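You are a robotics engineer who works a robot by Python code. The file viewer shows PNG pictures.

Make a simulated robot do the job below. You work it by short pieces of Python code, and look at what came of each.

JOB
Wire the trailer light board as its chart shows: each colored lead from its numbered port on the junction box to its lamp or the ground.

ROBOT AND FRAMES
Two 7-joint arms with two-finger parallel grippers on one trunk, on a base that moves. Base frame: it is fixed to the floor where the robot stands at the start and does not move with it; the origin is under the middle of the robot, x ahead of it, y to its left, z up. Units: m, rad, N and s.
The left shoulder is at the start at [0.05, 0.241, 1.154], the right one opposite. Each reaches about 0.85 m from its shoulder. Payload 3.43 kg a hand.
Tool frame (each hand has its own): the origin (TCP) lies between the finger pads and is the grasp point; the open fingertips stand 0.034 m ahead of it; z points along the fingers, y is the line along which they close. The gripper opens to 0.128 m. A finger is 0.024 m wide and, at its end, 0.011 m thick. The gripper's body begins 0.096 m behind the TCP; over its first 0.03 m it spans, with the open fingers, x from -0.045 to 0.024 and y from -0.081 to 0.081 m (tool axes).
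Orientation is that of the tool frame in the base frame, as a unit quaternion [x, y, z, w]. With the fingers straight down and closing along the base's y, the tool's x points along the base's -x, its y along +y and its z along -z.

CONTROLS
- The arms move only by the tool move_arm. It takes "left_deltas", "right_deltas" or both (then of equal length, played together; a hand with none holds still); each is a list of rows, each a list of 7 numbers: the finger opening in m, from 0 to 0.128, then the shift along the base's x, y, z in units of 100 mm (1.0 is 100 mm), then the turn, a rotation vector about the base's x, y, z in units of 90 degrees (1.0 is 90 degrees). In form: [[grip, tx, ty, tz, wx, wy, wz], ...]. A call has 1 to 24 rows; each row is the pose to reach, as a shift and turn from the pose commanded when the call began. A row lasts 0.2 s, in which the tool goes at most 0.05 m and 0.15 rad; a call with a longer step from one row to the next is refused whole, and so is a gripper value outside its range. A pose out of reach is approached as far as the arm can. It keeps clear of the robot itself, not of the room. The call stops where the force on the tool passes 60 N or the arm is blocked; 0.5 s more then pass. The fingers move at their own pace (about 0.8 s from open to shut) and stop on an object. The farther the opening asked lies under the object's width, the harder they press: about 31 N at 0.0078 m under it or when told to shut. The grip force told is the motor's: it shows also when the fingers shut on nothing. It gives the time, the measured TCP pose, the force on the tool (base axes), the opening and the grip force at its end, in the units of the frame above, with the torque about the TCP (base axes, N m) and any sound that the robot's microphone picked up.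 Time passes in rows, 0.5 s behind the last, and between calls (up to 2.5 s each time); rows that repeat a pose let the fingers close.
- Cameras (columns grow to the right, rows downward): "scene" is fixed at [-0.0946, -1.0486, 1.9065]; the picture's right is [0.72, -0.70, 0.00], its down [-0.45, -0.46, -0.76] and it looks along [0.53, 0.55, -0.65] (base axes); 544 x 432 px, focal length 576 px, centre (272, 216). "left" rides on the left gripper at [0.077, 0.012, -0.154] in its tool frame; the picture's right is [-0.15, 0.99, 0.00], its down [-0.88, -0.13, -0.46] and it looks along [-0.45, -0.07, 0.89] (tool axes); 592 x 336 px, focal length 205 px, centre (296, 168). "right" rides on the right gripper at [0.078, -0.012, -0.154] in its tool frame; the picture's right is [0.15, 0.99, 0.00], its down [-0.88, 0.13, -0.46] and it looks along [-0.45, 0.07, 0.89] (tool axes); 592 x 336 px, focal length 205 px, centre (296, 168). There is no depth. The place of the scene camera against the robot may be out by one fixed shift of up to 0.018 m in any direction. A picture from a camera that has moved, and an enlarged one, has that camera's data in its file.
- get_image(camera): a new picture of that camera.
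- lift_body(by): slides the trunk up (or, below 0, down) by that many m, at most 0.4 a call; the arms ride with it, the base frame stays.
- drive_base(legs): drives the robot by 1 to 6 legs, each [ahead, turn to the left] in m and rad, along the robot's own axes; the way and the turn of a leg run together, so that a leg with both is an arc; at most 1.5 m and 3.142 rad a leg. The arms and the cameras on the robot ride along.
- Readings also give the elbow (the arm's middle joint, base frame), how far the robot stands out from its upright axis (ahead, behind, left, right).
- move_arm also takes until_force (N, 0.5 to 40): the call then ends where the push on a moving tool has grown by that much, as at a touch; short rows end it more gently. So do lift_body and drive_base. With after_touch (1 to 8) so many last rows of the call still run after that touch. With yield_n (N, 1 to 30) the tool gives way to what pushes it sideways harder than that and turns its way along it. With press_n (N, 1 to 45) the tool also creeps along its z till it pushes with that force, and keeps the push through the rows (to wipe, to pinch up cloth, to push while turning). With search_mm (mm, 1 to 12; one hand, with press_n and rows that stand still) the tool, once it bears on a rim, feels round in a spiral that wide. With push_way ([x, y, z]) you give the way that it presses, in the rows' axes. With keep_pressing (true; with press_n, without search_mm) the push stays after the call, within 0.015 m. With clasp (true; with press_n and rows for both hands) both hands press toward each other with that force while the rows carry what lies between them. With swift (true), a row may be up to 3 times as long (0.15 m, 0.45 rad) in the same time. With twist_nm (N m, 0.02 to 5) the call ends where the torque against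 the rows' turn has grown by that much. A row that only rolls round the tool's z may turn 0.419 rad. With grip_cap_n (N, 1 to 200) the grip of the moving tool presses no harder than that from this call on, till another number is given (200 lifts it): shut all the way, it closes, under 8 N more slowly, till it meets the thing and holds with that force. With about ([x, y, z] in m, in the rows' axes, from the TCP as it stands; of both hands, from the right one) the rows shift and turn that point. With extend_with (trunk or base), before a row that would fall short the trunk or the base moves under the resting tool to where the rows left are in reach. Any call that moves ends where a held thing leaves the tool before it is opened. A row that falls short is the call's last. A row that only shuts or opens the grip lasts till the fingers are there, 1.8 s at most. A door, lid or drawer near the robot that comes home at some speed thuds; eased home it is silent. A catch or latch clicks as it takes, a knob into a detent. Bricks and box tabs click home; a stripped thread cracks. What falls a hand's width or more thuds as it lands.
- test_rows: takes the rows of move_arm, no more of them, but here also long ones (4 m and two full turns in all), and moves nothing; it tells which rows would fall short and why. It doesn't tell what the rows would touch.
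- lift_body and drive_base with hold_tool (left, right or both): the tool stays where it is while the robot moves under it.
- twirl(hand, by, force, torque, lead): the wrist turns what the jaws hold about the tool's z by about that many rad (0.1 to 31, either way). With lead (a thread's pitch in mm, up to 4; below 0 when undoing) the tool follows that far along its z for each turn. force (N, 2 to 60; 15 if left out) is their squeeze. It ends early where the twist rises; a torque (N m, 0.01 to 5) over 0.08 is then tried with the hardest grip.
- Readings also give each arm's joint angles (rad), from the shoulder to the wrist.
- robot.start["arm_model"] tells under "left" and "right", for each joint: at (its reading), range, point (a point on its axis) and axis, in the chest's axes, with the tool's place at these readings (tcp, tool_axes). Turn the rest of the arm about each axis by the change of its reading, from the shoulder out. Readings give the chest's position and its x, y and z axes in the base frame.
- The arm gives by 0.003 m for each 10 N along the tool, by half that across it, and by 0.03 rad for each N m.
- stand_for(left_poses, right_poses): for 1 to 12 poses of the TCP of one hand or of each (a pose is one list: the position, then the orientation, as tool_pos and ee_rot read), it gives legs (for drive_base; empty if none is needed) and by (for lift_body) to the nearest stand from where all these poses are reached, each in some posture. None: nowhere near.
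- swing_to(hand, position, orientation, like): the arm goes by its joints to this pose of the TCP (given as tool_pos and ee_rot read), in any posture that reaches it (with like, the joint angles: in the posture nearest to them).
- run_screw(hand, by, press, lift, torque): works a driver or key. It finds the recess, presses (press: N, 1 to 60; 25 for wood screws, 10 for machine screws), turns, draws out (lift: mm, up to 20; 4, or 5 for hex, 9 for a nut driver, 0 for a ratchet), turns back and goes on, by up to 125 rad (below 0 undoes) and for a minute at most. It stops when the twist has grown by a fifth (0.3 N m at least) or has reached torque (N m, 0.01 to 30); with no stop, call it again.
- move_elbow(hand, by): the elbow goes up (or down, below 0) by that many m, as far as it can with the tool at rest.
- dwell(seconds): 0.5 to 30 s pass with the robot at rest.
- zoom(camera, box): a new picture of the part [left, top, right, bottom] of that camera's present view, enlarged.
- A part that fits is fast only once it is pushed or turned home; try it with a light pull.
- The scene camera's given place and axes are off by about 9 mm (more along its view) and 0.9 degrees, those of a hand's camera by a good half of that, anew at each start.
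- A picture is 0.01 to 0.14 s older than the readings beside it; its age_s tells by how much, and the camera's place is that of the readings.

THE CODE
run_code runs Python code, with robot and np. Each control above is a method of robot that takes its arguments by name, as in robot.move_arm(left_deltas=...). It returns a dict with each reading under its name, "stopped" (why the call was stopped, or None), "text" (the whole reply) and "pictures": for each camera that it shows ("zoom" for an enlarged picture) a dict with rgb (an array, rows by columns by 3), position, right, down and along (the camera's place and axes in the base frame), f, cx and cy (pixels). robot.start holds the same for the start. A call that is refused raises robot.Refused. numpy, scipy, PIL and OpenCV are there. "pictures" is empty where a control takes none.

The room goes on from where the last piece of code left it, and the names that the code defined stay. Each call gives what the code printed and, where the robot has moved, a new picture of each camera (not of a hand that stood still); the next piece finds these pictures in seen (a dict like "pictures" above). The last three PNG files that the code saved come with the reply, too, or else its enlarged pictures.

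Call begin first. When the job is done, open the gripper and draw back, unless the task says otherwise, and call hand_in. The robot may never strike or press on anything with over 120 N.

Request:
begin()

```text
The code runs in /workdir/runs/start0.
time_s: 0.0
left_tool_pos: [0.3049, -0.0165, 1.3115]
left_ee_rot: [-0.001, 1.0, -0.001, 0.0]
left_contact_force: [-0.8, 0.9, -0.6]
left_ft_torque: [0.03, 0.0, -0.02]
left_grip_width: 0.128
left_grasp_force: 0.1
left_joint angles: [2.506, 0.056, -1.471, 1.145, -0.705, 2.011, -1.794]
left_elbow: [0.2351, 0.2375, 1.4024]
right_tool_pos: [0.2983, -0.3247, 1.2657]
right_ee_rot: [0.0, 1.0, 0.001, 0.0]
right_contact_force: [0.1, 0.6, 1.1]
right_ft_torque: [0.01, -0.01, 0.01]
right_grip_width: 0.1278
right_grasp_force: 0.0
right_joint angles: [-0.003, 2.304, 0.688, 1.688, -0.675, 1.969, -2.555]
right_elbow: [0.067, -0.4605, 1.3693]
trunk travel left (down, up): [-0.325, 0.076]
robot x, y, heading: [-0.0038, 0.001, 0.002]
stands out: [0.35, 0.28, 0.302, 0.537]
chest position: [-0.0004, 0.0008, 1.1533]
chest axes: [[1.0, 0.0, 0.0], [0.0, 1.0, 0.0], [0.0, 0.0, 1.0]]
at 0 s; pictures: scene, right, left
```

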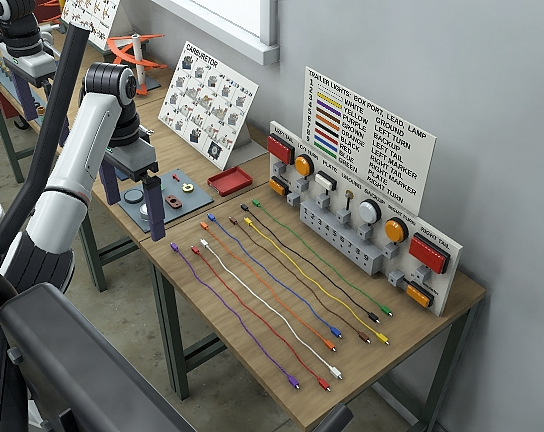

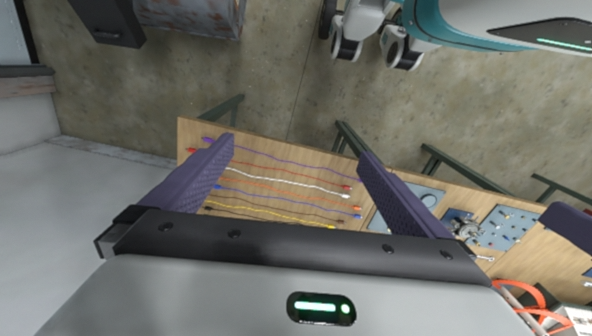

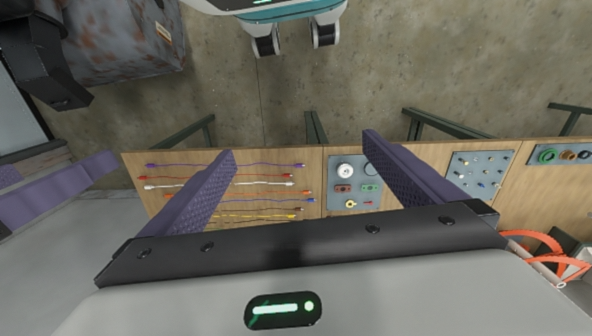

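```python
print(robot.start.keys())
print(robot.start["arm_model"])
for k,v in robot.start['pictures'].items():
    print(k, {a:(b if a!='rgb' else b.shape) for a,b in v.items()})
z1=robot.zoom(camera="scene", box=[295,60,445,200])
z2=robot.zoom(camera="scene", box=[260,115,400,260])
z3=robot.zoom(camera="scene", box=[340,190,470,320])
```

```text
dict_keys(['stopped', 'text', 'time_s', 'left_tool_pos', 'left_ee_rot', 'left_contact_force', 'left_ft_torque', 'left_grip_width', 'left_grasp_force', 'left_joint angles', 'left_elbow', 'right_tool_pos', 'right_ee_rot', 'right_contact_force', 'right_ft_torque', 'right_grip_width', 'right_grasp_force', 'right_joint angles', 'right_elbow', 'trunk travel left (down, up)', 'robot x, y, heading', 'stands out', 'chest position', 'chest axes', 'pictures', 'arm_model'])
{'left': {'at': [2.50577, 0.05672, -1.47114, 1.14529, -0.70494, 2.00992, -1.7949], 'range': [[-1.15192, 2.96706], [-0.40143, 2.56563], [-2.56563, 2.56563], [0.03491, 2.51327], [-2.86234, 2.86234], [-2.00713, 2.00713], [-3.00197, 3.00197]], 'point': [[0.05, 0.1767, 0.0], [0.05, 0.2411, 0.0], [0.1051, 0.2464, 0.0747], [0.2329, 0.2388, 0.2511], [0.2635, 0.1635, 0.3058], [0.3048, -0.0164, 0.3929], [0.3047, -0.0165, 0.3379]], 'axis': [[0.0, -1.0, 0.0], [-0.8046, 0.0, 0.5939], [-0.5929, -0.0567, -0.8033], [0.8039, -0.0994, -0.5864], [-0.2023, 0.8814, -0.4268], [0.9747, 0.2235, -0.0004], [0.0, 0.0018, 1.0]], 'slides': [False, False, False, False, False, False, False], 'tcp': [0.3047, -0.0168, 0.1569], 'tool_axes': [[-1.0, -0.0013, 0.0], [-0.0013, 1.0, -0.0018], [0.0, -0.0018, -1.0]]}, 'right': {'at': [-0.00349, 2.30436, 0.68836, 1.68843, -0.67457, 1.96856, -2.55603], 'range': [[-1.15192, 2.96706], [-0.40143, 2.56563], [-2.56563, 2.56563], [0.03491, 2.51327], [-2.86234, 2.86234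], [-2.00713, 2.00713], [-3.00197, 3.00197]], 'point': [[0.05, -0.1768, 0.0], [0.05, -0.2412, 0.0], [0.0502, -0.3102, 0.0623], [0.0662, -0.4629, 0.2169], [0.1418, -0.4278, 0.2685], [0.2986, -0.3238, 0.3475], [0.2986, -0.3238, 0.2925]], 'axis': [[0.0, -1.0, 0.0], [-1.0, 0.0, 0.0035], [0.0024, -0.7428, 0.6695], [-0.6333, 0.517, 0.5759], [0.7683, 0.5095, 0.3874], [-0.5527, 0.8334, 0.0], [0.0, 0.0001, -1.0]], 'slides': [False, False, False, False, False, False, False], 'tcp': [0.2986, -0.3238, 0.1115], 'tool_axes': [[-1.0, 0.0, 0.0], [0.0, 1.0, 0.0001], [0.0, 0.0001, -1.0]]}}
scene {'position': array([-0.0946, -1.0486,  1.9065]), 'right': array([ 0.7169, -0.6971,  0.    ]), 'down': array([-0.45  , -0.4628, -0.7638]), 'along': array([ 0.5325,  0.5476, -0.6455]), 'f': 576.5, 'cx': 272.0, 'cy': 216.0, 'age_s': 0.131, 'rgb': (432, 544, 3)}
right {'position': array([ 0.2211, -0.3358,  1.42  ]), 'right': array([-1.472e-01,  9.891e-01,  9.000e-04]), 'down': array([0.8803, 0.1306, 0.4561]), 'along': array([ 0.451 ,  0.0679, -0.89  ]), 'f': 204.9, 'cx': 296.0, 'cy': 168.0, 'age_s': 0.106, 'rgb': (336, 592, 3)}
left {'position': array([ 0.2264, -0.0047,  1.4635]), 'right': array([ 0.1449,  0.9894, -0.004 ]), 'down': array([ 0.8812, -0.1271,  0.4553]), 'along': array([ 0.45  , -0.0695, -0.8903]), 'f': 204.9, 'cx': 296.0, 'cy': 168.0, 'age_s': 0.121, 'rgb': (336, 592, 3)}
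at 0 s; pictures: 002_zoom.png, 003_zoom.png, 004_zoom.png
```

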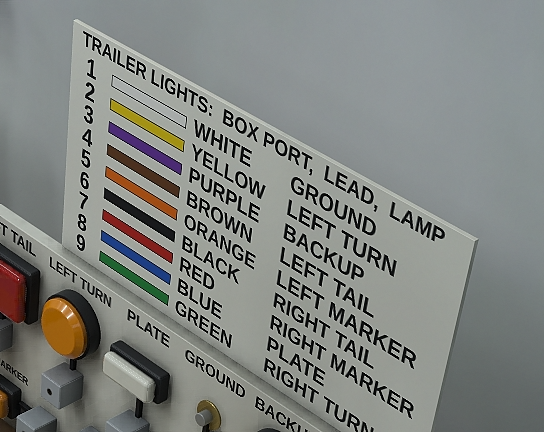

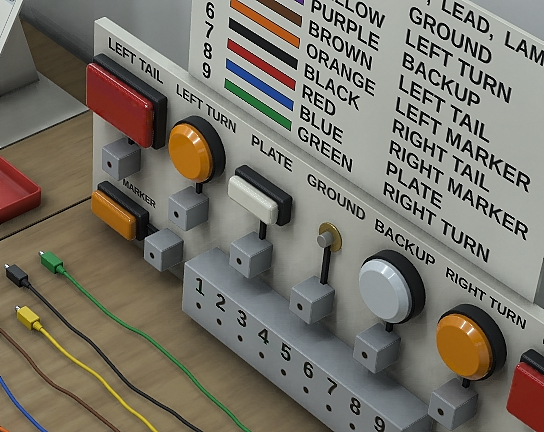

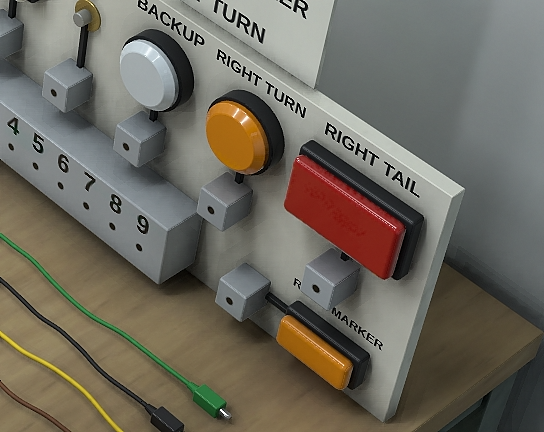

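```python
z1=robot.zoom(camera="scene", box=[160,190,270,280])
z2=robot.zoom(camera="scene", box=[280,295,405,400])
z3=robot.zoom(camera="scene", box=[290,190,390,280])
```

```text
at 0 s; pictures: 005_zoom.png, 006_zoom.png, 007_zoom.png
```

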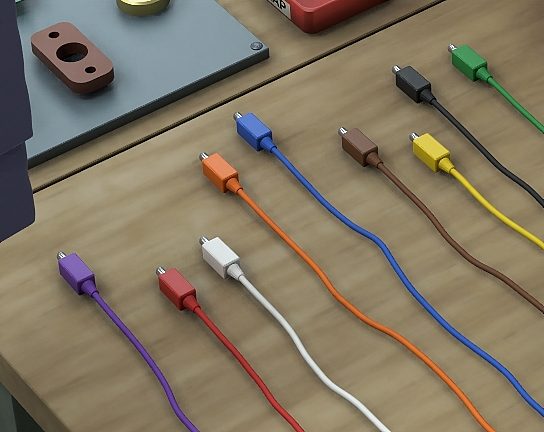

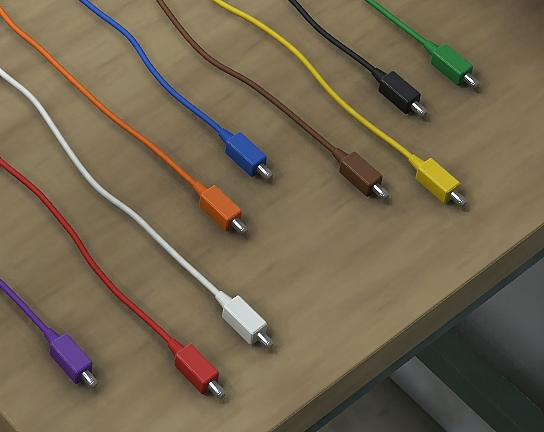

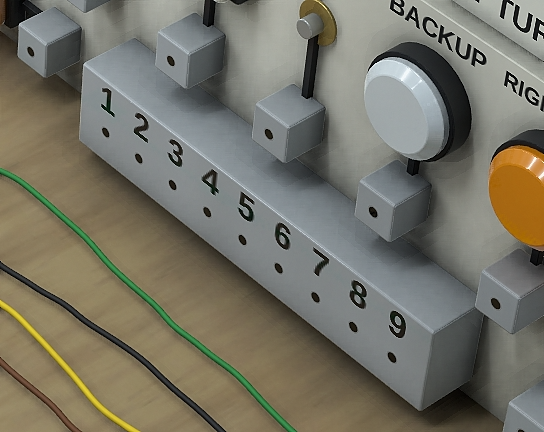

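```python
import cv2, json
from PIL import Image
from scipy.spatial.transform import Rotation as Rot
np.set_printoptions(precision=4, suppress=True, linewidth=160)
def ray(p,u,v):
    d=np.array(p['along'])+np.array(p['right'])*(u-p['cx'])/p['f']+np.array(p['down'])*(v-p['cy'])/p['f']
    return np.array(p['position'],float), d/np.linalg.norm(d)
def proj(p,X):
    X=np.asarray(X,float)-np.array(p['position'])
    z=X@np.array(p['along'])
    return np.stack([p['cx']+p['f']*(X@np.array(p['right']))/z, p['cy']+p['f']*(X@np.array(p['down']))/z],-1)
def tri(obs):
    A=np.zeros((3,3));b=np.zeros(3)
    for p,u,v in obs:
        o,d=ray(p,u,v);M=np.eye(3)-np.outer(d,d);A+=M;b+=M@o
    X=np.linalg.solve(A,b)
    return X,[np.round(proj(p,X)-[u,v],1) for p,u,v in obs]
def onplane(p,u,v,ax,val):
    o,d=ray(p,u,v);t=(val-o[ax])/d[ax];return o+t*d
P=robot.start['pictures']
print(tri([(P['scene'],306,431),(P['right'],178,117),(P['left'],121,152)]))
print(tri([(P['scene'],294,383),(P['right'],208,139),(P['left'],152,165)]))
print(tri([(P['scene'],175,247),(P['left'],299,165)]))
print(tri([(P['scene'],205,243),(P['left'],289,184),(P['right'],345,196)]))
print({k:v for k,v in z3['pictures']['zoom'].items() if k!='rgb'})
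print(z3['text'])
```

```text
(array([ 0.4047, -0.6545,  0.804 ]), [array([ 6.2, -4.8]), array([ 2.7, -3.1]), array([-1.7, -1.4])])
(array([ 0.4615, -0.5632,  0.8147]), [array([ 5.5, -3.6]), array([ 3.4, -1.5]), array([-2.4, -1.9])])
(array([ 0.5252, -0.0413,  0.8297]), [array([ 2.7, -2.7]), array([-0.2, -3. ])])
(array([ 0.597 , -0.0939,  0.8309]), [array([ 5.3, -2.1]), array([-1.9, -2.1]), array([ 3.9, -0.9])])
{'position': array([-0.0946, -1.0486,  1.9065]), 'right': array([ 0.7169, -0.6971,  0.    ]), 'down': array([-0.45  , -0.4628, -0.7638]), 'along': array([ 0.5325,  0.5476, -0.6455]), 'f': 2767.4, 'cx': -54.4, 'cy': 124.8, 'age_s': 0.131}
4.80 times; it has an f, cx and cy of its own
at 0 s; pictures: none, as the robot has not moved
```

```python
S=P['scene']
for nm,(u,v) in dict(boardR=(441,316),tablefr=(306,431),tablebr=(486,291),tablefl=(139,245),green_r=(387,311),green_l=(257,205),purp_r=(294,383),purp_l=(175,247),red_r=(324,385),boxbr=(372,277)).items():
    print(nm,onplane(S,u,v,2,0.812))
Z=z3['pictures']['zoom']
for x in (0.85,0.87,0.89):
    print(x,onplane(Z,106,132,0,x),onplane(Z,392,357,0,x),onplane(Z,421,409,0,x),onplane(Z,269,134,0,x))
print(onplane(S,306,67,0,0.93),onplane(S,436,138,0,0.93))
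```

```text
boardR [ 0.8404 -0.6786  0.812 ]
tablefr [ 0.3842 -0.6558  0.812 ]
tablebr [ 0.9929 -0.7127  0.812 ]
tablefl [0.4567 0.0479 0.812 ]
green_r [ 0.7587 -0.5771  0.812 ]
green_l [ 0.8117 -0.0519  0.812 ]
purp_r [ 0.4478 -0.56    0.812 ]
purp_l [ 0.5234 -0.0283  0.812 ]
red_r [ 0.4911 -0.6092  0.812 ]
boxbr [ 0.8235 -0.4794  0.812 ]
0.85 [ 0.85   -0.2143  0.8389] [ 0.85   -0.4353  0.8084] [ 0.85   -0.4591  0.7844] [ 0.85   -0.3348  0.9108]
0.87 [ 0.87   -0.1966  0.8163] [ 0.87   -0.4223  0.7851] [ 0.87   -0.4466  0.7607] [ 0.87   -0.3196  0.8897]
0.89 [ 0.89   -0.179   0.7937] [ 0.89   -0.4093  0.7619] [ 0.89   -0.4342  0.7369] [ 0.89   -0.3045  0.8686]
[ 0.93   -0.1203  1.2422] [ 0.93   -0.5193  1.2098]
at 0 s; pictures: none, as the robot has not moved
```

```python
LAST={'r':robot.start}
def upd(r):
    LAST['r']=r; return r
def pose(h):
    r=LAST['r']; return np.array(r[h+'_tool_pos'],float), Rot.from_quat(r[h+'_ee_rot'])
def Rtool(yaw,pitch,roll=0):
    y=np.radians(yaw);p=np.radians(pitch)
    M=np.array([[-np.cos(p),0,np.sin(p)],[0,1,0],[-np.sin(p),0,-np.cos(p)]])
    return Rot.from_euler('z',y)*Rot.from_euler('x',np.radians(roll))*Rot.from_matrix(M)
GRIP={'left':0.128,'right':0.128}
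def mkrows(h,wps,step=0.04,rstep=0.13,grip=None):
    p0,R0=pose(h); rows=[]; pa,Ra=p0,R0
    g=GRIP[h] if grip is None else grip
    for p,R in wps:
        p=pa if p is None else np.array(p,float); R=Ra if R is None else R
        rv=(R*Ra.inv()).as_rotvec()
        n=max(1,int(np.ceil(max(np.linalg.norm(p-pa)/step,np.linalg.norm(rv)/rstep))))
        for i in range(1,n+1):
            s=i/n; pp=pa+(p-pa)*s; RR=Rot.from_rotvec(rv*s)*Ra
            rows.append([g]+list((pp-p0)*10)+list((RR*R0.inv()).as_rotvec()/(np.pi/2)))
        pa,Ra=p,R
    return [[float(x) for x in r] for r in rows]
def brief(r,h):
    print('t',r['time_s'],h,'pos',r[h+'_tool_pos'],'F',r[h+'_contact_force'],'w',r[h+'_grip_width'],'gf',r[h+'_grasp_force'],'stop',r['stopped'])
def go(h,p,R=None,grip=None,step=0.04,rstep=0.13,quiet=False,**kw):
    if grip is not None: GRIP[h]=grip
    while True:
        rows=mkrows(h,[(p,R)],step,rstep)
        last=len(rows)<=24
        r=upd(robot.move_arm(**{h+'_deltas':rows[:24]},**kw))
        if last or r['stopped']: break
    if not quiet: brief(r,h)
    return r
def test(h,p,R):
    p0,R0=pose(h)
    row=[GRIP[h]]+list((np.array(p)-p0)*10)+list((R*R0.inv()).as_rotvec()/(np.pi/2))
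    return robot.test_rows(**{h+'_deltas':[[float(x) for x in row]]})
print(test('right',[0.62,-0.33,1.02],Rtool(-6,45))['text'])
print(test('right',[0.80,-0.33,0.87],Rtool(-6,45))['text'])
print(test('right',[0.80,-0.6,0.87],Rtool(-6,45))['text'])
print(test('right',[0.52,-0.05,0.85],Rtool(84,45))['text'])
print(test('right',[0.80,-0.07,0.85],Rtool(84,45))['text'])
print(test('right',[0.45,-0.56,0.85],Rtool(-96,45))['text'])
print(test('right',[0.75,-0.56,0.85],Rtool(-96,45))['text'])
print(test('left',[0.75,-0.56,0.85],Rtool(-96,45))['text'])
```

```text
every row is in reach
right hand would fall short: row 1 (row 1: joint 1, 2 at its end (1 is at the shoulder); short by 0.121 m and 0.14 rad; another posture of the arm reaches the last pose; with extend_with the robot looks for a place from which the rows are in reach)
right hand would fall short: row 1 (row 1: joint 1, 7 at its end (1 is at the shoulder); short by 0.212 m and 0.244 rad; no clear posture reaches the last pose from here; it does with the base 0.2 m ahead and 0.0 to the left; with extend_with the robot looks for a place from which the rows are in reach)
right hand would fall short: row 1 (row 1: joint 1, 7 at its end (1 is at the shoulder); short by 0.217 m and 0.646 rad; another posture of the arm reaches the last pose; with extend_with the robot looks for a place from which the rows are in reach)
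right hand would fall short: row 1 (row 1: joint 1, 7 at its end (1 is at the shoulder); short by 0.392 m and 0.925 rad; no clear posture reaches the last pose from here; it does with the base 0.2 m ahead and 0.0 to the left; with extend_with the robot looks for a place from which the rows are in reach)
every row is in reach
right hand would fall short: row 1 (row 1: joint 1, 2 at its end (1 is at the shoulder); short by 0.201 m and 0.559 rad; no clear posture reaches the last pose from here; it does with the base 0.2 m ahead and 0.0 to the left; with extend_with the robot looks for a place from which the rows are in reach)
left hand would fall short: row 1 (row 1: the arm would meet the robot's body; short by 0.604 m and 1.292 rad; no clear posture reaches the last pose from here; with extend_with the robot looks for a place from which the rows are in reach)
at 0 s; pictures: scene
```

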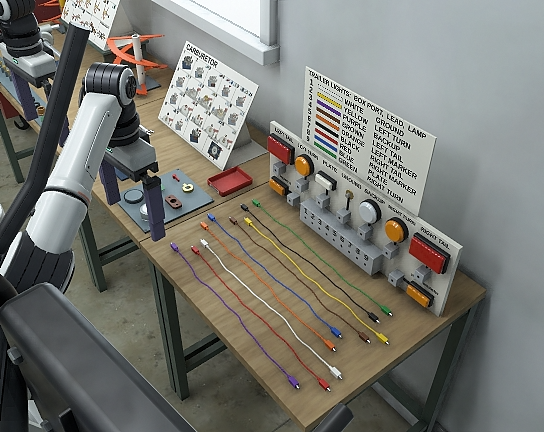

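```python
r=go('right',[0.58,-0.33,1.05],Rtool(-6,45))
print(r['text'])
def save(p,name,rot=True,scale=2):
    im=Image.fromarray(np.asarray(p['rgb']).astype(np.uint8))
    if rot: im=im.rotate(180)
    im=im.resize((int(im.width*scale),int(im.height*scale)),Image.LANCZOS); im.save(name)
```

```text
t 2.3 right pos [0.5794, -0.3287, 1.0502] F [-0.3, 0.8, 0.4] w 0.1278 gf 0.0 stop None
time_s: 2.3
left_tool_pos: [0.3047, -0.0167, 1.3116]
left_ee_rot: [-0.001, 1.0, -0.001, 0.0]
left_contact_force: [-0.1, -0.3, 0.1]
left_ft_torque: [0.02, -0.01, 0.0]
left_grip_width: 0.128
left_grasp_force: 0.0
left_joint angles: [2.506, 0.056, -1.471, 1.143, -0.705, 2.012, -1.796]
left_elbow: [0.2351, 0.2375, 1.4024]
right_tool_pos: [0.5794, -0.3287, 1.0502]
right_ee_rot: [0.05, 0.923, -0.021, 0.382]
right_contact_force: [-0.3, 0.8, 0.4]
right_ft_torque: [0.0, -0.03, 0.01]
right_grip_width: 0.1278
right_grasp_force: 0.0
right_joint angles: [-0.579, 2.292, 0.487, 1.944, -1.881, 0.735, -1.888]
right_elbow: [0.1792, -0.4683, 1.3205]
right joints allow a turn about the tool's z of: [5.061, -1.222]
trunk travel left (down, up): [-0.325, 0.076]
robot x, y, heading: [-0.0038, 0.001, 0.002]
stands out: [0.62, 0.28, 0.302, 0.543]
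chest position: [0.0001, -0.0003, 1.1527]
chest axes: [[1.0, -0.0001, 0.0002], [0.0001, 1.0, 0.0001], [-0.0002, -0.0001, 1.0]]
at 2 s; pictures: scene, right
```

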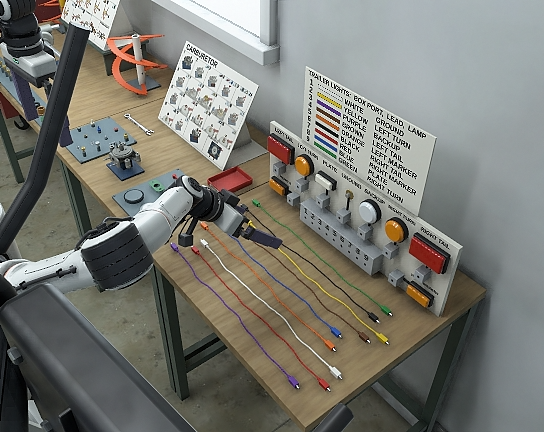

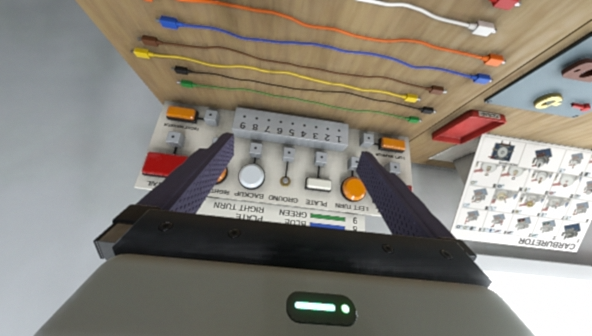

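```python
def zm(cam,box):
    return robot.zoom(camera=cam,box=[int(round(b)) for b in box])['pictures']['zoom']
V1=dict(full=seen['right'])
V1['a']=zm('right',[220,90,370,175])
V1['b']=zm('right',[130,70,430,240])
sc=zm('scene',[150,160,300,280])
print({k:v for k,v in V1['a'].items() if k!='rgb'}, V1['a']['rgb'].shape)
```

```text
{'position': array([ 0.4175, -0.3229,  1.1043]), 'right': array([ 0.0019,  0.9945, -0.1048]), 'down': array([0.3129, 0.099 , 0.9446]), 'along': array([ 0.9498, -0.0345, -0.3111]), 'f': 808.7, 'cx': 299.9, 'cy': 308.1, 'age_s': 0.114} (336, 592, 3)
at 2 s; pictures: 019_zoom.png, 020_zoom.png, 021_zoom.png
```

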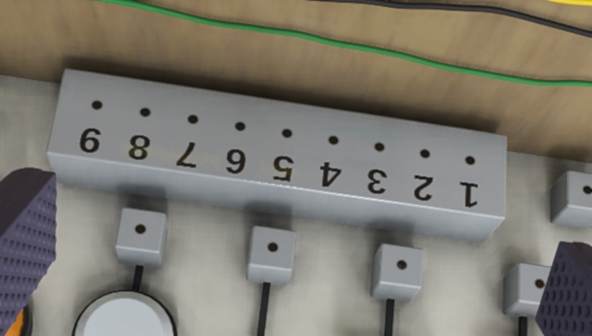

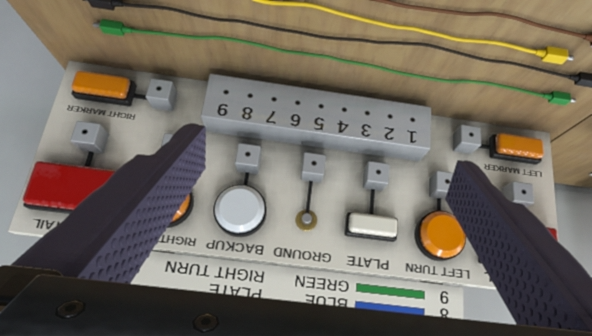

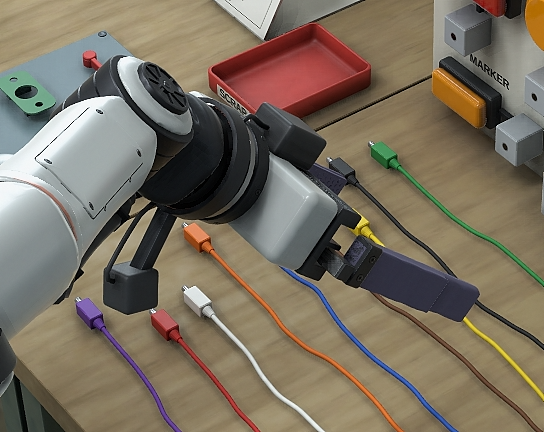

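```python
A=V1['a']
sp=[(106,132),(138,158),(172,185),(207,212),(242,240),(278,268),(315,297),(353,327),(392,357)]
rp=[(470,160),(425,154),(379,147),(333,140),(287,133),(240,126),(193,119),(145,112),(97,105)]
for s,q in zip(sp,rp): print(tri([(Z,*s),(A,*q)]))
print(tri([(Z,269,134),(A,273,247)]))
print(tri([(Z,421,409),(A,65,70)]))
AM=robot.start['arm_model']
def fk(h,q,full=False):
    m=AM[h]; R=np.eye(3); t=np.zeros(3); pts=[];axs=[]
    for i in range(7):
        a=np.array(m['axis'][i]);a=a/np.linalg.norm(a); p=np.array(m['point'][i])
        pts.append(R@p+t);axs.append(R@a)
        Ri=Rot.from_rotvec(a*(q[i]-m['at'][i])).as_matrix()
        t=R@(p-Ri@p)+t; R=R@Ri
    T=R@np.array(m['tcp'])+t; RT=R@np.array(m['tool_axes']).T
    return (T,RT,np.array(pts),np.array(axs)) if full else (T,RT)
T,RT=fk('right',r['right_joint angles']); print(T+r['chest position'],Rot.from_matrix(RT).as_quat())
```

```text
(array([ 0.8063, -0.2536,  0.8859]), [array([0.7, 3.7]), array([2.1, 3.5])])
(array([ 0.8056, -0.2787,  0.884 ]), [array([0.2, 1.5]), array([0.8, 1.4])])
(array([ 0.806 , -0.3042,  0.8811]), [array([-0. , -0.5]), array([-0.1, -0.4])])
(array([ 0.8068, -0.3298,  0.878 ]), [array([-0.1, -2.1]), array([-0.8, -2. ])])
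(array([ 0.807 , -0.3557,  0.8752]), [array([-0. , -3.9]), array([-1.5, -3.7])])
(array([ 0.8069, -0.3822,  0.8729]), [array([ 0.1, -5.2]), array([-2. , -4.9])])
(array([ 0.8068, -0.4089,  0.8704]), [array([ 0.4, -6.7]), array([-2.5, -6.3])])
(array([ 0.8064, -0.4362,  0.8682]), [array([ 0.7, -8.1]), array([-3. , -7.6])])
(array([ 0.806 , -0.4637,  0.8662]), [array([ 1.1, -9.2]), array([-3.5, -8.6])])
(array([ 0.8228, -0.3554,  0.9389]), [array([0.1, 0.9]), array([0.5, 0.8])])
(array([ 0.8064, -0.4864,  0.8444]), [array([  1.8, -10.7]), array([ -3.9, -10.2])])
[ 0.581  -0.3294  1.0488] [ 0.0488  0.9227 -0.0211  0.3819]
at 2 s; pictures: none, as the robot has not moved
```

```python
from scipy.optimize import least_squares
def ik(h,p,R,chest,heading=0.0,q0=None,wmid=0.02):
    m=AM[h]; lo,hi=np.array(m['range']).T; lo=lo+0.03;hi=hi-0.03
    Rb=Rot.from_euler('z',heading).as_matrix()
    pl=Rb.T@(np.array(p)-chest); Rl=Rb.T@R.as_matrix()
    mid=(lo+hi)/2
    def f(q):
        T,RT=fk(h,q)
        s=(q-mid)/((hi-lo)/2)
        return np.r_[(T-pl)*10,Rot.from_matrix(RT@Rl.T).as_rotvec()*3,wmid*s**3]
    s=least_squares(f,np.clip(q0,lo+1e-3,hi-1e-3),bounds=(lo,hi),max_nfev=60)
    e=f(s.x)
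    return s.x,np.linalg.norm(e[:3])/10,np.linalg.norm(e[3:6])/3
q0=np.array(r['right_joint angles'])
tg={'port1':([0.80,-0.25,0.885],-6),'port9':([0.78,-0.46,0.885],-6),'ltail':([0.84,-0.08,0.95],-6),'rtail':([0.79,-0.62,0.95],-6),
 'greenL':([0.79,-0.06,0.85],84),'purpL':([0.51,-0.05,0.85],84),'greenR':([0.75,-0.55,0.85],-96),'purpR':([0.45,-0.54,0.85],-96)}
for ch,hd in (([0.15,-0.02,1.15],-0.1),([0.15,-0.02,1.05],-0.1),([0.2,-0.02,1.15],-0.1)):
    print(ch,hd)
    for k,(p,y) in tg.items():
        q,e1,e2=ik('right',p,Rtool(y,35),np.array(ch),hd,q0)
        el=fk('right',q,True)[2][3]
        print('  ',k,np.round(q,2),round(e1,4),round(e2,3),'elbow',np.round(el+ch,2))
print(tri([(P['right'],243,37),(P['left'],186,70)]))
print(onplane(P['right'],243,37,2,0),onplane(P['left'],186,70,2,0))
print(onplane(P['left'],266,57,2,0.08),onplane(P['left'],325,48,2,0.08),onplane(P['left'],310,112,2,0.0),onplane(P['left'],213,117,2,0.0))
```

```text
[0.15, -0.02, 1.15] -0.1
   port1 [-1.12  2.54  0.78  1.68 -1.92  0.62 -1.84] 0.0679 0.101 elbow [ 0.44 -0.43  1.25]
   port9 [-1.12  2.51  0.44  1.31 -1.25  0.37 -2.59] 0.0001 0.0 elbow [ 0.44 -0.44  1.24]
   ltail [-1.12  2.54  1.04  1.78 -1.9   0.74 -1.82] 0.1539 0.266 elbow [ 0.44 -0.42  1.26]
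   rtail [-1.12  2.27  0.66  1.09 -1.2   0.59 -2.97] 0.0289 0.112 elbow [ 0.39 -0.49  1.23]
   greenL [-1.12  2.54  0.61  1.74 -2.83 -0.28 -2.06] 0.1631 0.37 elbow [ 0.44 -0.43  1.25]
   purpL [-1.12  2.54  0.73  2.26 -1.84  0.26 -2.97] 0.0486 0.089 elbow [ 0.44 -0.43  1.25]
   greenR [-1.12  2.54  0.48  1.28 -1.52  1.05 -1.02] 0.0796 0.182 elbow [ 0.44 -0.43  1.25]
   purpR [-0.82  2.17  0.21  2.1  -1.94  1.28 -0.51] 0.0 0.0 elbow [ 0.34 -0.51  1.26]
[0.15, -0.02, 1.05] -0.1
   port1 [-1.12  2.54  1.02  1.59 -1.76  0.87 -2.05] 0.0356 0.071 elbow [ 0.44 -0.42  1.16]
   port9 [-1.01  2.37  0.71  1.33 -1.35  0.7  -2.66] 0.0 0.0 elbow [ 0.41 -0.47  1.16]
   ltail [-1.12  2.54  1.24  1.72 -1.8   0.9  -1.95] 0.1336 0.272 elbow [ 0.44 -0.42  1.16]
   rtail [-1.12  2.21  1.04  1.03 -1.41  0.91 -2.97] 0.028 0.12 elbow [ 0.38 -0.5   1.13]
   greenL [-1.12  2.54  0.69  1.67 -2.83 -0.37 -2.  ] 0.123 0.444 elbow [ 0.44 -0.43  1.15]
   purpL [-1.12  2.54  1.06  2.28 -1.61  0.54 -2.97] 0.0186 0.106 elbow [ 0.44 -0.42  1.16]
   greenR [-1.12  2.54  0.7   1.13 -1.55  1.31 -1.17] 0.0505 0.128 elbow [ 0.44 -0.43  1.15]
   purpR [-0.43  2.14  0.15  2.17 -1.75  1.45 -0.72] 0.0 0.0 elbow [ 0.29 -0.52  1.2 ]
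[0.2, -0.02, 1.15] -0.1
   port1 [-1.12  2.54  0.78  1.78 -2.01  0.7  -1.71] 0.0401 0.066 elbow [ 0.49 -0.43  1.25]
   port9 [-1.03  2.34  0.47  1.56 -1.67  0.42 -2.28] 0.0 0.0 elbow [ 0.45 -0.48  1.25]
   ltail [-1.12  2.54  1.06  1.86 -1.93  0.81 -1.74] 0.1284 0.239 elbow [ 0.49 -0.42  1.26]
   rtail [-1.12  2.09  0.81  1.22 -1.37  0.69 -2.97] 0.0152 0.072 elbow [ 0.41 -0.52  1.21]
   greenL [-1.12  2.54  0.6   1.81 -2.83 -0.26 -2.06] 0.1348 0.334 elbow [ 0.49 -0.43  1.25]
   purpL [-1.12  2.54  0.73  2.33 -1.83  0.27 -2.97] 0.04 0.032 elbow [ 0.49 -0.43  1.25]
   greenR [-1.12  2.54  0.46  1.33 -1.52  1.08 -0.97] 0.0508 0.118 elbow [ 0.49 -0.43  1.25]
   purpR [-0.66  2.06  0.03  2.26 -2.06  1.33 -0.47] 0.0 0.0 elbow [ 0.35 -0.53  1.25]
(array([ 0.1592, -0.6079,  0.2304]), [array([0.1, 3. ]), array([-1.1, -2.5])])
[ 0.1325 -0.6619  0.    ] [ 0.1612 -0.7191  0.    ]
[ 0.1672 -0.1819  0.08  ] [0.1719 0.1686 0.08  ] [0.5423 0.0426 0.    ] [ 0.4776 -0.6454  0.    ]
at 2 s; pictures: none, as the robot has not moved
```

```python
rng=np.random.default_rng(0)
lo,hi=np.array(AM['right']['range']).T
def sols(h,p,R,ch,hd,n=14):
    out=[]
    for i in range(n):
        q,e1,e2=ik(h,p,R,np.array(ch),hd,rng.uniform(lo,hi))
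        if e1<0.002 and e2<0.01 and not any(np.abs(q-o).max()<0.35 for o in out): out.append(q)
    return out
ch=[0.15,-0.02,1.15];hd=-0.1
for k in ('port1','ltail','rtail','greenL','purpL','greenR','purpR'):
    p,y=tg[k]; print(k)
    for q in sols('right',p,Rtool(y,35),ch,hd):
        print('   ',np.round(q,2),'elbow',np.round(fk('right',q,True)[2][3]+ch,2))
```

```text
port1
    [ 1.53  0.51 -1.74  1.38  1.03 -1.03  1.08] elbow [ 0.48 -0.4   1.14]
    [ 1.55  0.51 -1.77  1.38 -2.1   1.02 -2.05] elbow [ 0.48 -0.4   1.14]
    [ 1.15  0.46 -1.12  1.38  0.71 -1.3   0.83] elbow [ 0.46 -0.38  1.04]
ltail
    [ 1.45 -0.03 -1.35  0.91  0.85 -1.3   0.95] elbow [ 0.51 -0.23  1.12]
    [ 1.64 -0.02 -1.74  0.91 -1.94  1.14 -2.08] elbow [ 0.51 -0.24  1.17]
rtail
    [ 1.43  0.84 -1.23  0.68 -1.7   1.05  2.93] elbow [ 0.42 -0.48  1.13]
    [ 1.49  0.19  1.4   0.68 -0.9  -1.23 -0.92] elbow [ 0.5  -0.34  1.13]
    [1.62 0.19 1.75 0.68 1.89 1.12 2.15] elbow [ 0.5  -0.34  1.16]
    [ 1.34  0.81 -0.96  0.68  1.25 -1.11 -0.22] elbow [ 0.42 -0.47  1.11]
greenL
    [ 1.4  -0.29  1.63  0.15  2.11  1.34  1.58] elbow [ 0.5  -0.19  1.1 ]
    [ 1.35 -0.14 -1.07  0.17  1.62 -1.29 -1.4 ] elbow [ 0.5  -0.2   1.09]
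    [ 1.37 -0.14 -1.34  0.16 -1.25  1.27  1.73] elbow [ 0.5  -0.2   1.09]
purpL
    [ 1.03  0.66 -1.33  2.07  1.3  -1.08 -0.26] elbow [ 0.42 -0.44  1.02]
    [ 0.72  0.55 -0.98  2.07 -1.97  1.35  2.78] elbow [ 0.39 -0.41  0.95]
    [ 2.07  0.27 -2.54  2.07 -0.61  0.07  2.27] elbow [ 0.47 -0.33  1.28]
greenR
purpR
    [ 1.03  1.35 -1.35  2.1   0.88 -1.79  2.33] elbow [ 0.28 -0.56  1.11]
    [ 1.05  1.35 -1.37  2.1  -2.26  1.79 -0.81] elbow [ 0.28 -0.56  1.11]
    [-0.82  2.17  0.21  2.1  -1.94  1.28 -0.51] elbow [ 0.34 -0.51  1.26]
    [ 2.07 -0.27  2.54  2.1   0.88  0.06 -2.52] elbow [ 0.47 -0.19  1.28]
    [ 2.03 -0.32  2.49  2.1  -1.87 -0.11  0.26] elbow [ 0.47 -0.18  1.27]
at 2 s; pictures: none, as the robot has not moved
```

```python
print(test('left',[0.25,0.30,1.33],Rtool(0,0))['text'])
r=go('left',[0.25,0.30,1.33],None)
print(r['left_joint angles'],r['left_elbow'],r['stands out'])
r=go('right',[0.52,-0.33,1.15],Rtool(-6,35))
q,e1,e2=ik('right',[0.52,-0.30,1.15],Rtool(-6,35),np.array(r['chest position']),0,np.array([1.4,0.8,-1.5,1.9,1.0,-1.2,1.0]))
print(q,e1,e2,fk('right',q,True)[2][3]+r['chest position'])
qa=np.array(r['right_joint angles'])
for s in np.linspace(0,1,9):
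    T,RT,pts,_=fk('right',qa+(q-qa)*s,True); print(np.round(T+r['chest position'],2),np.round(RT[:,2],2),np.round(pts[3]+r['chest position'],2))
```

```text
left hand would fall short: row 1 (row 1: joint 1, 6 at its end (1 is at the shoulder); short by 0.108 m and 0.0 rad; the last pose is in reach with the trunk moved by 0.05 m; with extend_with the robot looks for a place from which the rows are in reach)
t 4.2 left pos [0.2673, 0.1935, 1.3223] F [0.9, 0.0, 0.7] w 0.128 gf 0.1 stop None
[2.955, 0.604, -2.019, 1.559, -0.469, 2.014, -2.187] [0.1079, 0.4026, 1.414] [0.62, 0.28, 0.475, 0.543]
t 5.4 right pos [0.5218, -0.3306, 1.1483] F [-0.1, -0.5, -1.2] w 0.1278 gf 0.1 stop None
[ 2.0798  1.0431 -1.5617  1.899   1.4598 -1.5597  0.9448] 4.892414596609934e-06 1.918718427384681e-05 [ 0.2017 -0.4993  1.2377]
[ 0.52 -0.33  1.15] [ 0.57 -0.06 -0.82] [ 0.13 -0.47  1.35]
[ 0.52 -0.32  1.21] [ 0.73  0.31 -0.61] [ 0.07 -0.5   1.32]
[ 0.53 -0.35  1.3 ] [ 0.87  0.46 -0.18] [ 0.04 -0.53  1.27]
[ 0.53 -0.42  1.36] [0.92 0.31 0.23] [ 0.03 -0.54  1.22]
[ 0.54 -0.48  1.37] [0.93 0.02 0.36] [ 0.05 -0.55  1.18]
[ 0.58 -0.5   1.32] [ 0.97 -0.16  0.18] [ 0.09 -0.55  1.15]
[ 0.61 -0.44  1.25] [ 0.98 -0.13 -0.16] [ 0.14 -0.54  1.16]
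[ 0.59 -0.36  1.19] [ 0.85 -0.03 -0.53] [ 0.18 -0.52  1.19]
[ 0.52 -0.3   1.15] [ 0.57 -0.06 -0.82] [ 0.2  -0.5   1.24]
at 5 s; pictures: scene, right, left
```

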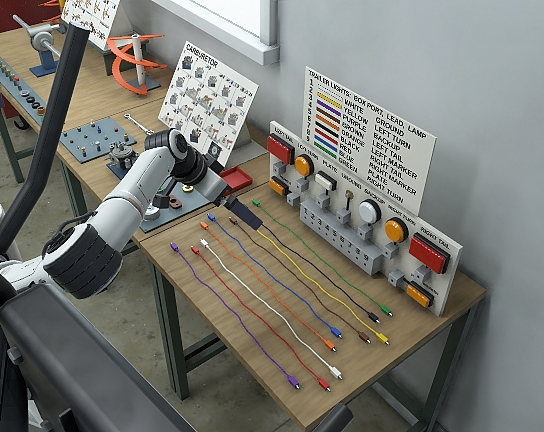

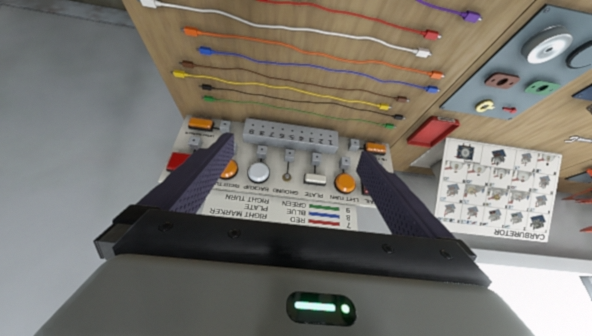

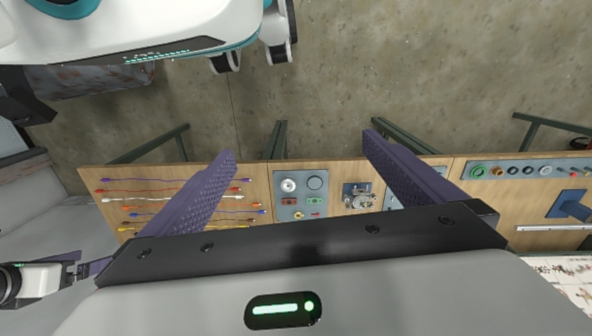

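```python
r=upd(robot.swing_to(hand='right',position=[0.52,-0.30,1.15],orientation=[float(x) for x in Rtool(-6,35).as_quat()],like=[1.7,1.0,-1.4,1.9,1.2,-1.5,0.9]))
print(r['text'])
```

```text
time_s: 10.5
left_tool_pos: [0.2675, 0.1932, 1.3222]
left_ee_rot: [-0.001, 1.0, -0.001, 0.0]
left_contact_force: [-0.3, -0.1, -0.4]
left_ft_torque: [0.04, 0.01, 0.0]
left_grip_width: 0.128
left_grasp_force: 0.0
left_joint angles: [2.96, 0.599, -2.026, 1.553, -0.466, 2.016, -2.192]
left_elbow: [0.1066, 0.3991, 1.413]
right_tool_pos: [0.5209, -0.3012, 1.1484]
right_ee_rot: [0.051, 0.953, -0.013, 0.3]
right_contact_force: [-0.3, 0.7, -0.5]
right_ft_torque: [0.01, 0.03, 0.02]
right_grip_width: 0.1278
right_grasp_force: 0.0
right_joint angles: [1.803, 1.018, -1.215, 1.894, 1.36, -1.705, 0.918]
right_elbow: [0.224, -0.4958, 1.201]
trunk travel left (down, up): [-0.325, 0.076]
robot x, y, heading: [-0.0038, 0.001, 0.002]
stands out: [0.556, 0.28, 0.474, 0.564]
chest position: [-0.0007, 0.0005, 1.1527]
chest axes: [[1.0, 0.0, 0.0], [0.0, 1.0, 0.0001], [0.0, -0.0001, 1.0]]
at 10 s; pictures: scene, right
```

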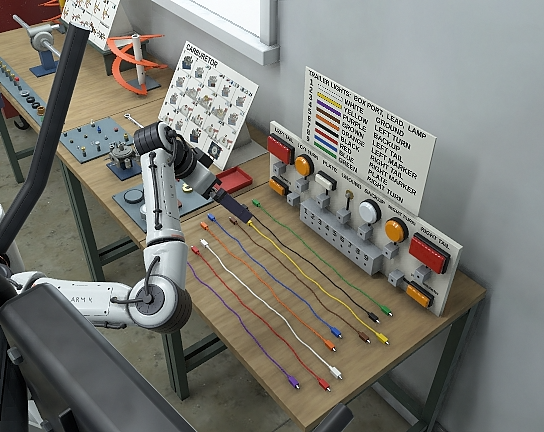

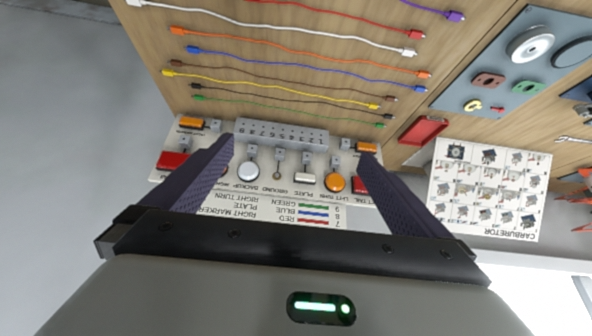

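```python
r=upd(robot.drive_base(legs=[[0.19,-0.1]]))
print(r['text'])
```

```text
time_s: 12.3
left_tool_pos: [0.475, 0.1547, 1.3234]
left_ee_rot: [0.048, 0.999, -0.001, 0.0]
left_contact_force: [-0.6, -0.4, -0.1]
left_ft_torque: [-0.03, 0.01, 0.01]
left_grip_width: 0.128
left_grasp_force: 0.1
left_joint angles: [2.96, 0.599, -2.026, 1.553, -0.466, 2.016, -2.192]
left_elbow: [0.334, 0.3835, 1.4122]
right_tool_pos: [0.678, -0.359, 1.1497]
right_ee_rot: [0.097, 0.949, -0.03, 0.298]
right_contact_force: [-0.2, -0.1, 0.0]
right_ft_torque: [-0.06, 0.0, 0.02]
right_grip_width: 0.1278
right_grasp_force: 0.1
right_joint angles: [1.803, 1.018, -1.213, 1.895, 1.358, -1.707, 0.918]
right_elbow: [0.3594, -0.5244, 1.1998]
trunk travel left (down, up): [-0.323, 0.078]
robot x, y, heading: [0.187, -0.0076, -0.096]
stands out: [0.557, 0.28, 0.474, 0.564]
chest position: [0.1901, -0.0094, 1.1513]
chest axes: [[0.9952, -0.098, -0.0005], [0.098, 0.9952, 0.0001], [0.0005, -0.0001, 1.0]]
at 12 s; pictures: scene, right, left
```

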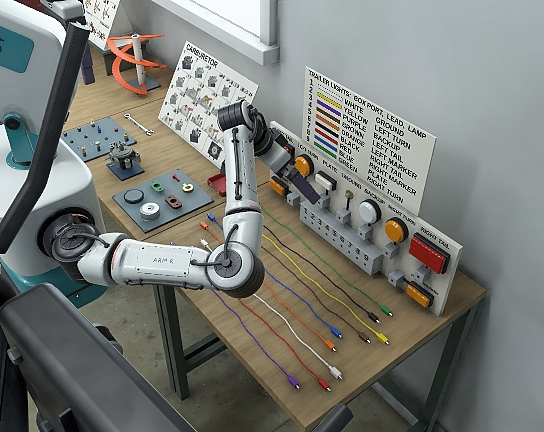

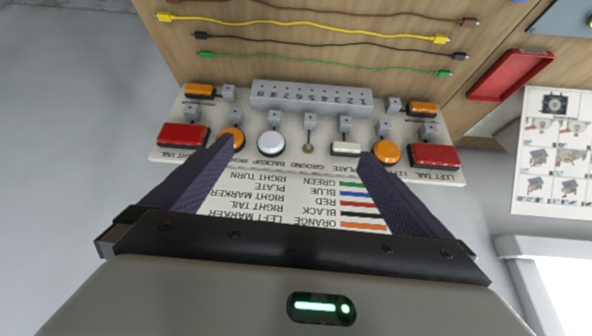

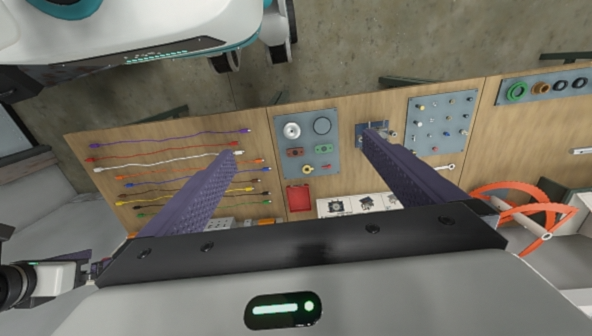

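```python
import time
t0=time.time()
V2=dict(full=seen['right'])
V2['a']=zm('right',[170,65,318,149])
V2['b']=zm('right',[305,70,453,154])
print(time.time()-t0)
c=zm('right',[150,130,450,240])
save(c,'chart.png',True,1.5)
save(V2['a'],'a.png',False,2);save(V2['b'],'b.png',False,2)
```

```text
1.3567614555358887
at 12 s; pictures: chart.png, a.png, b.png
```

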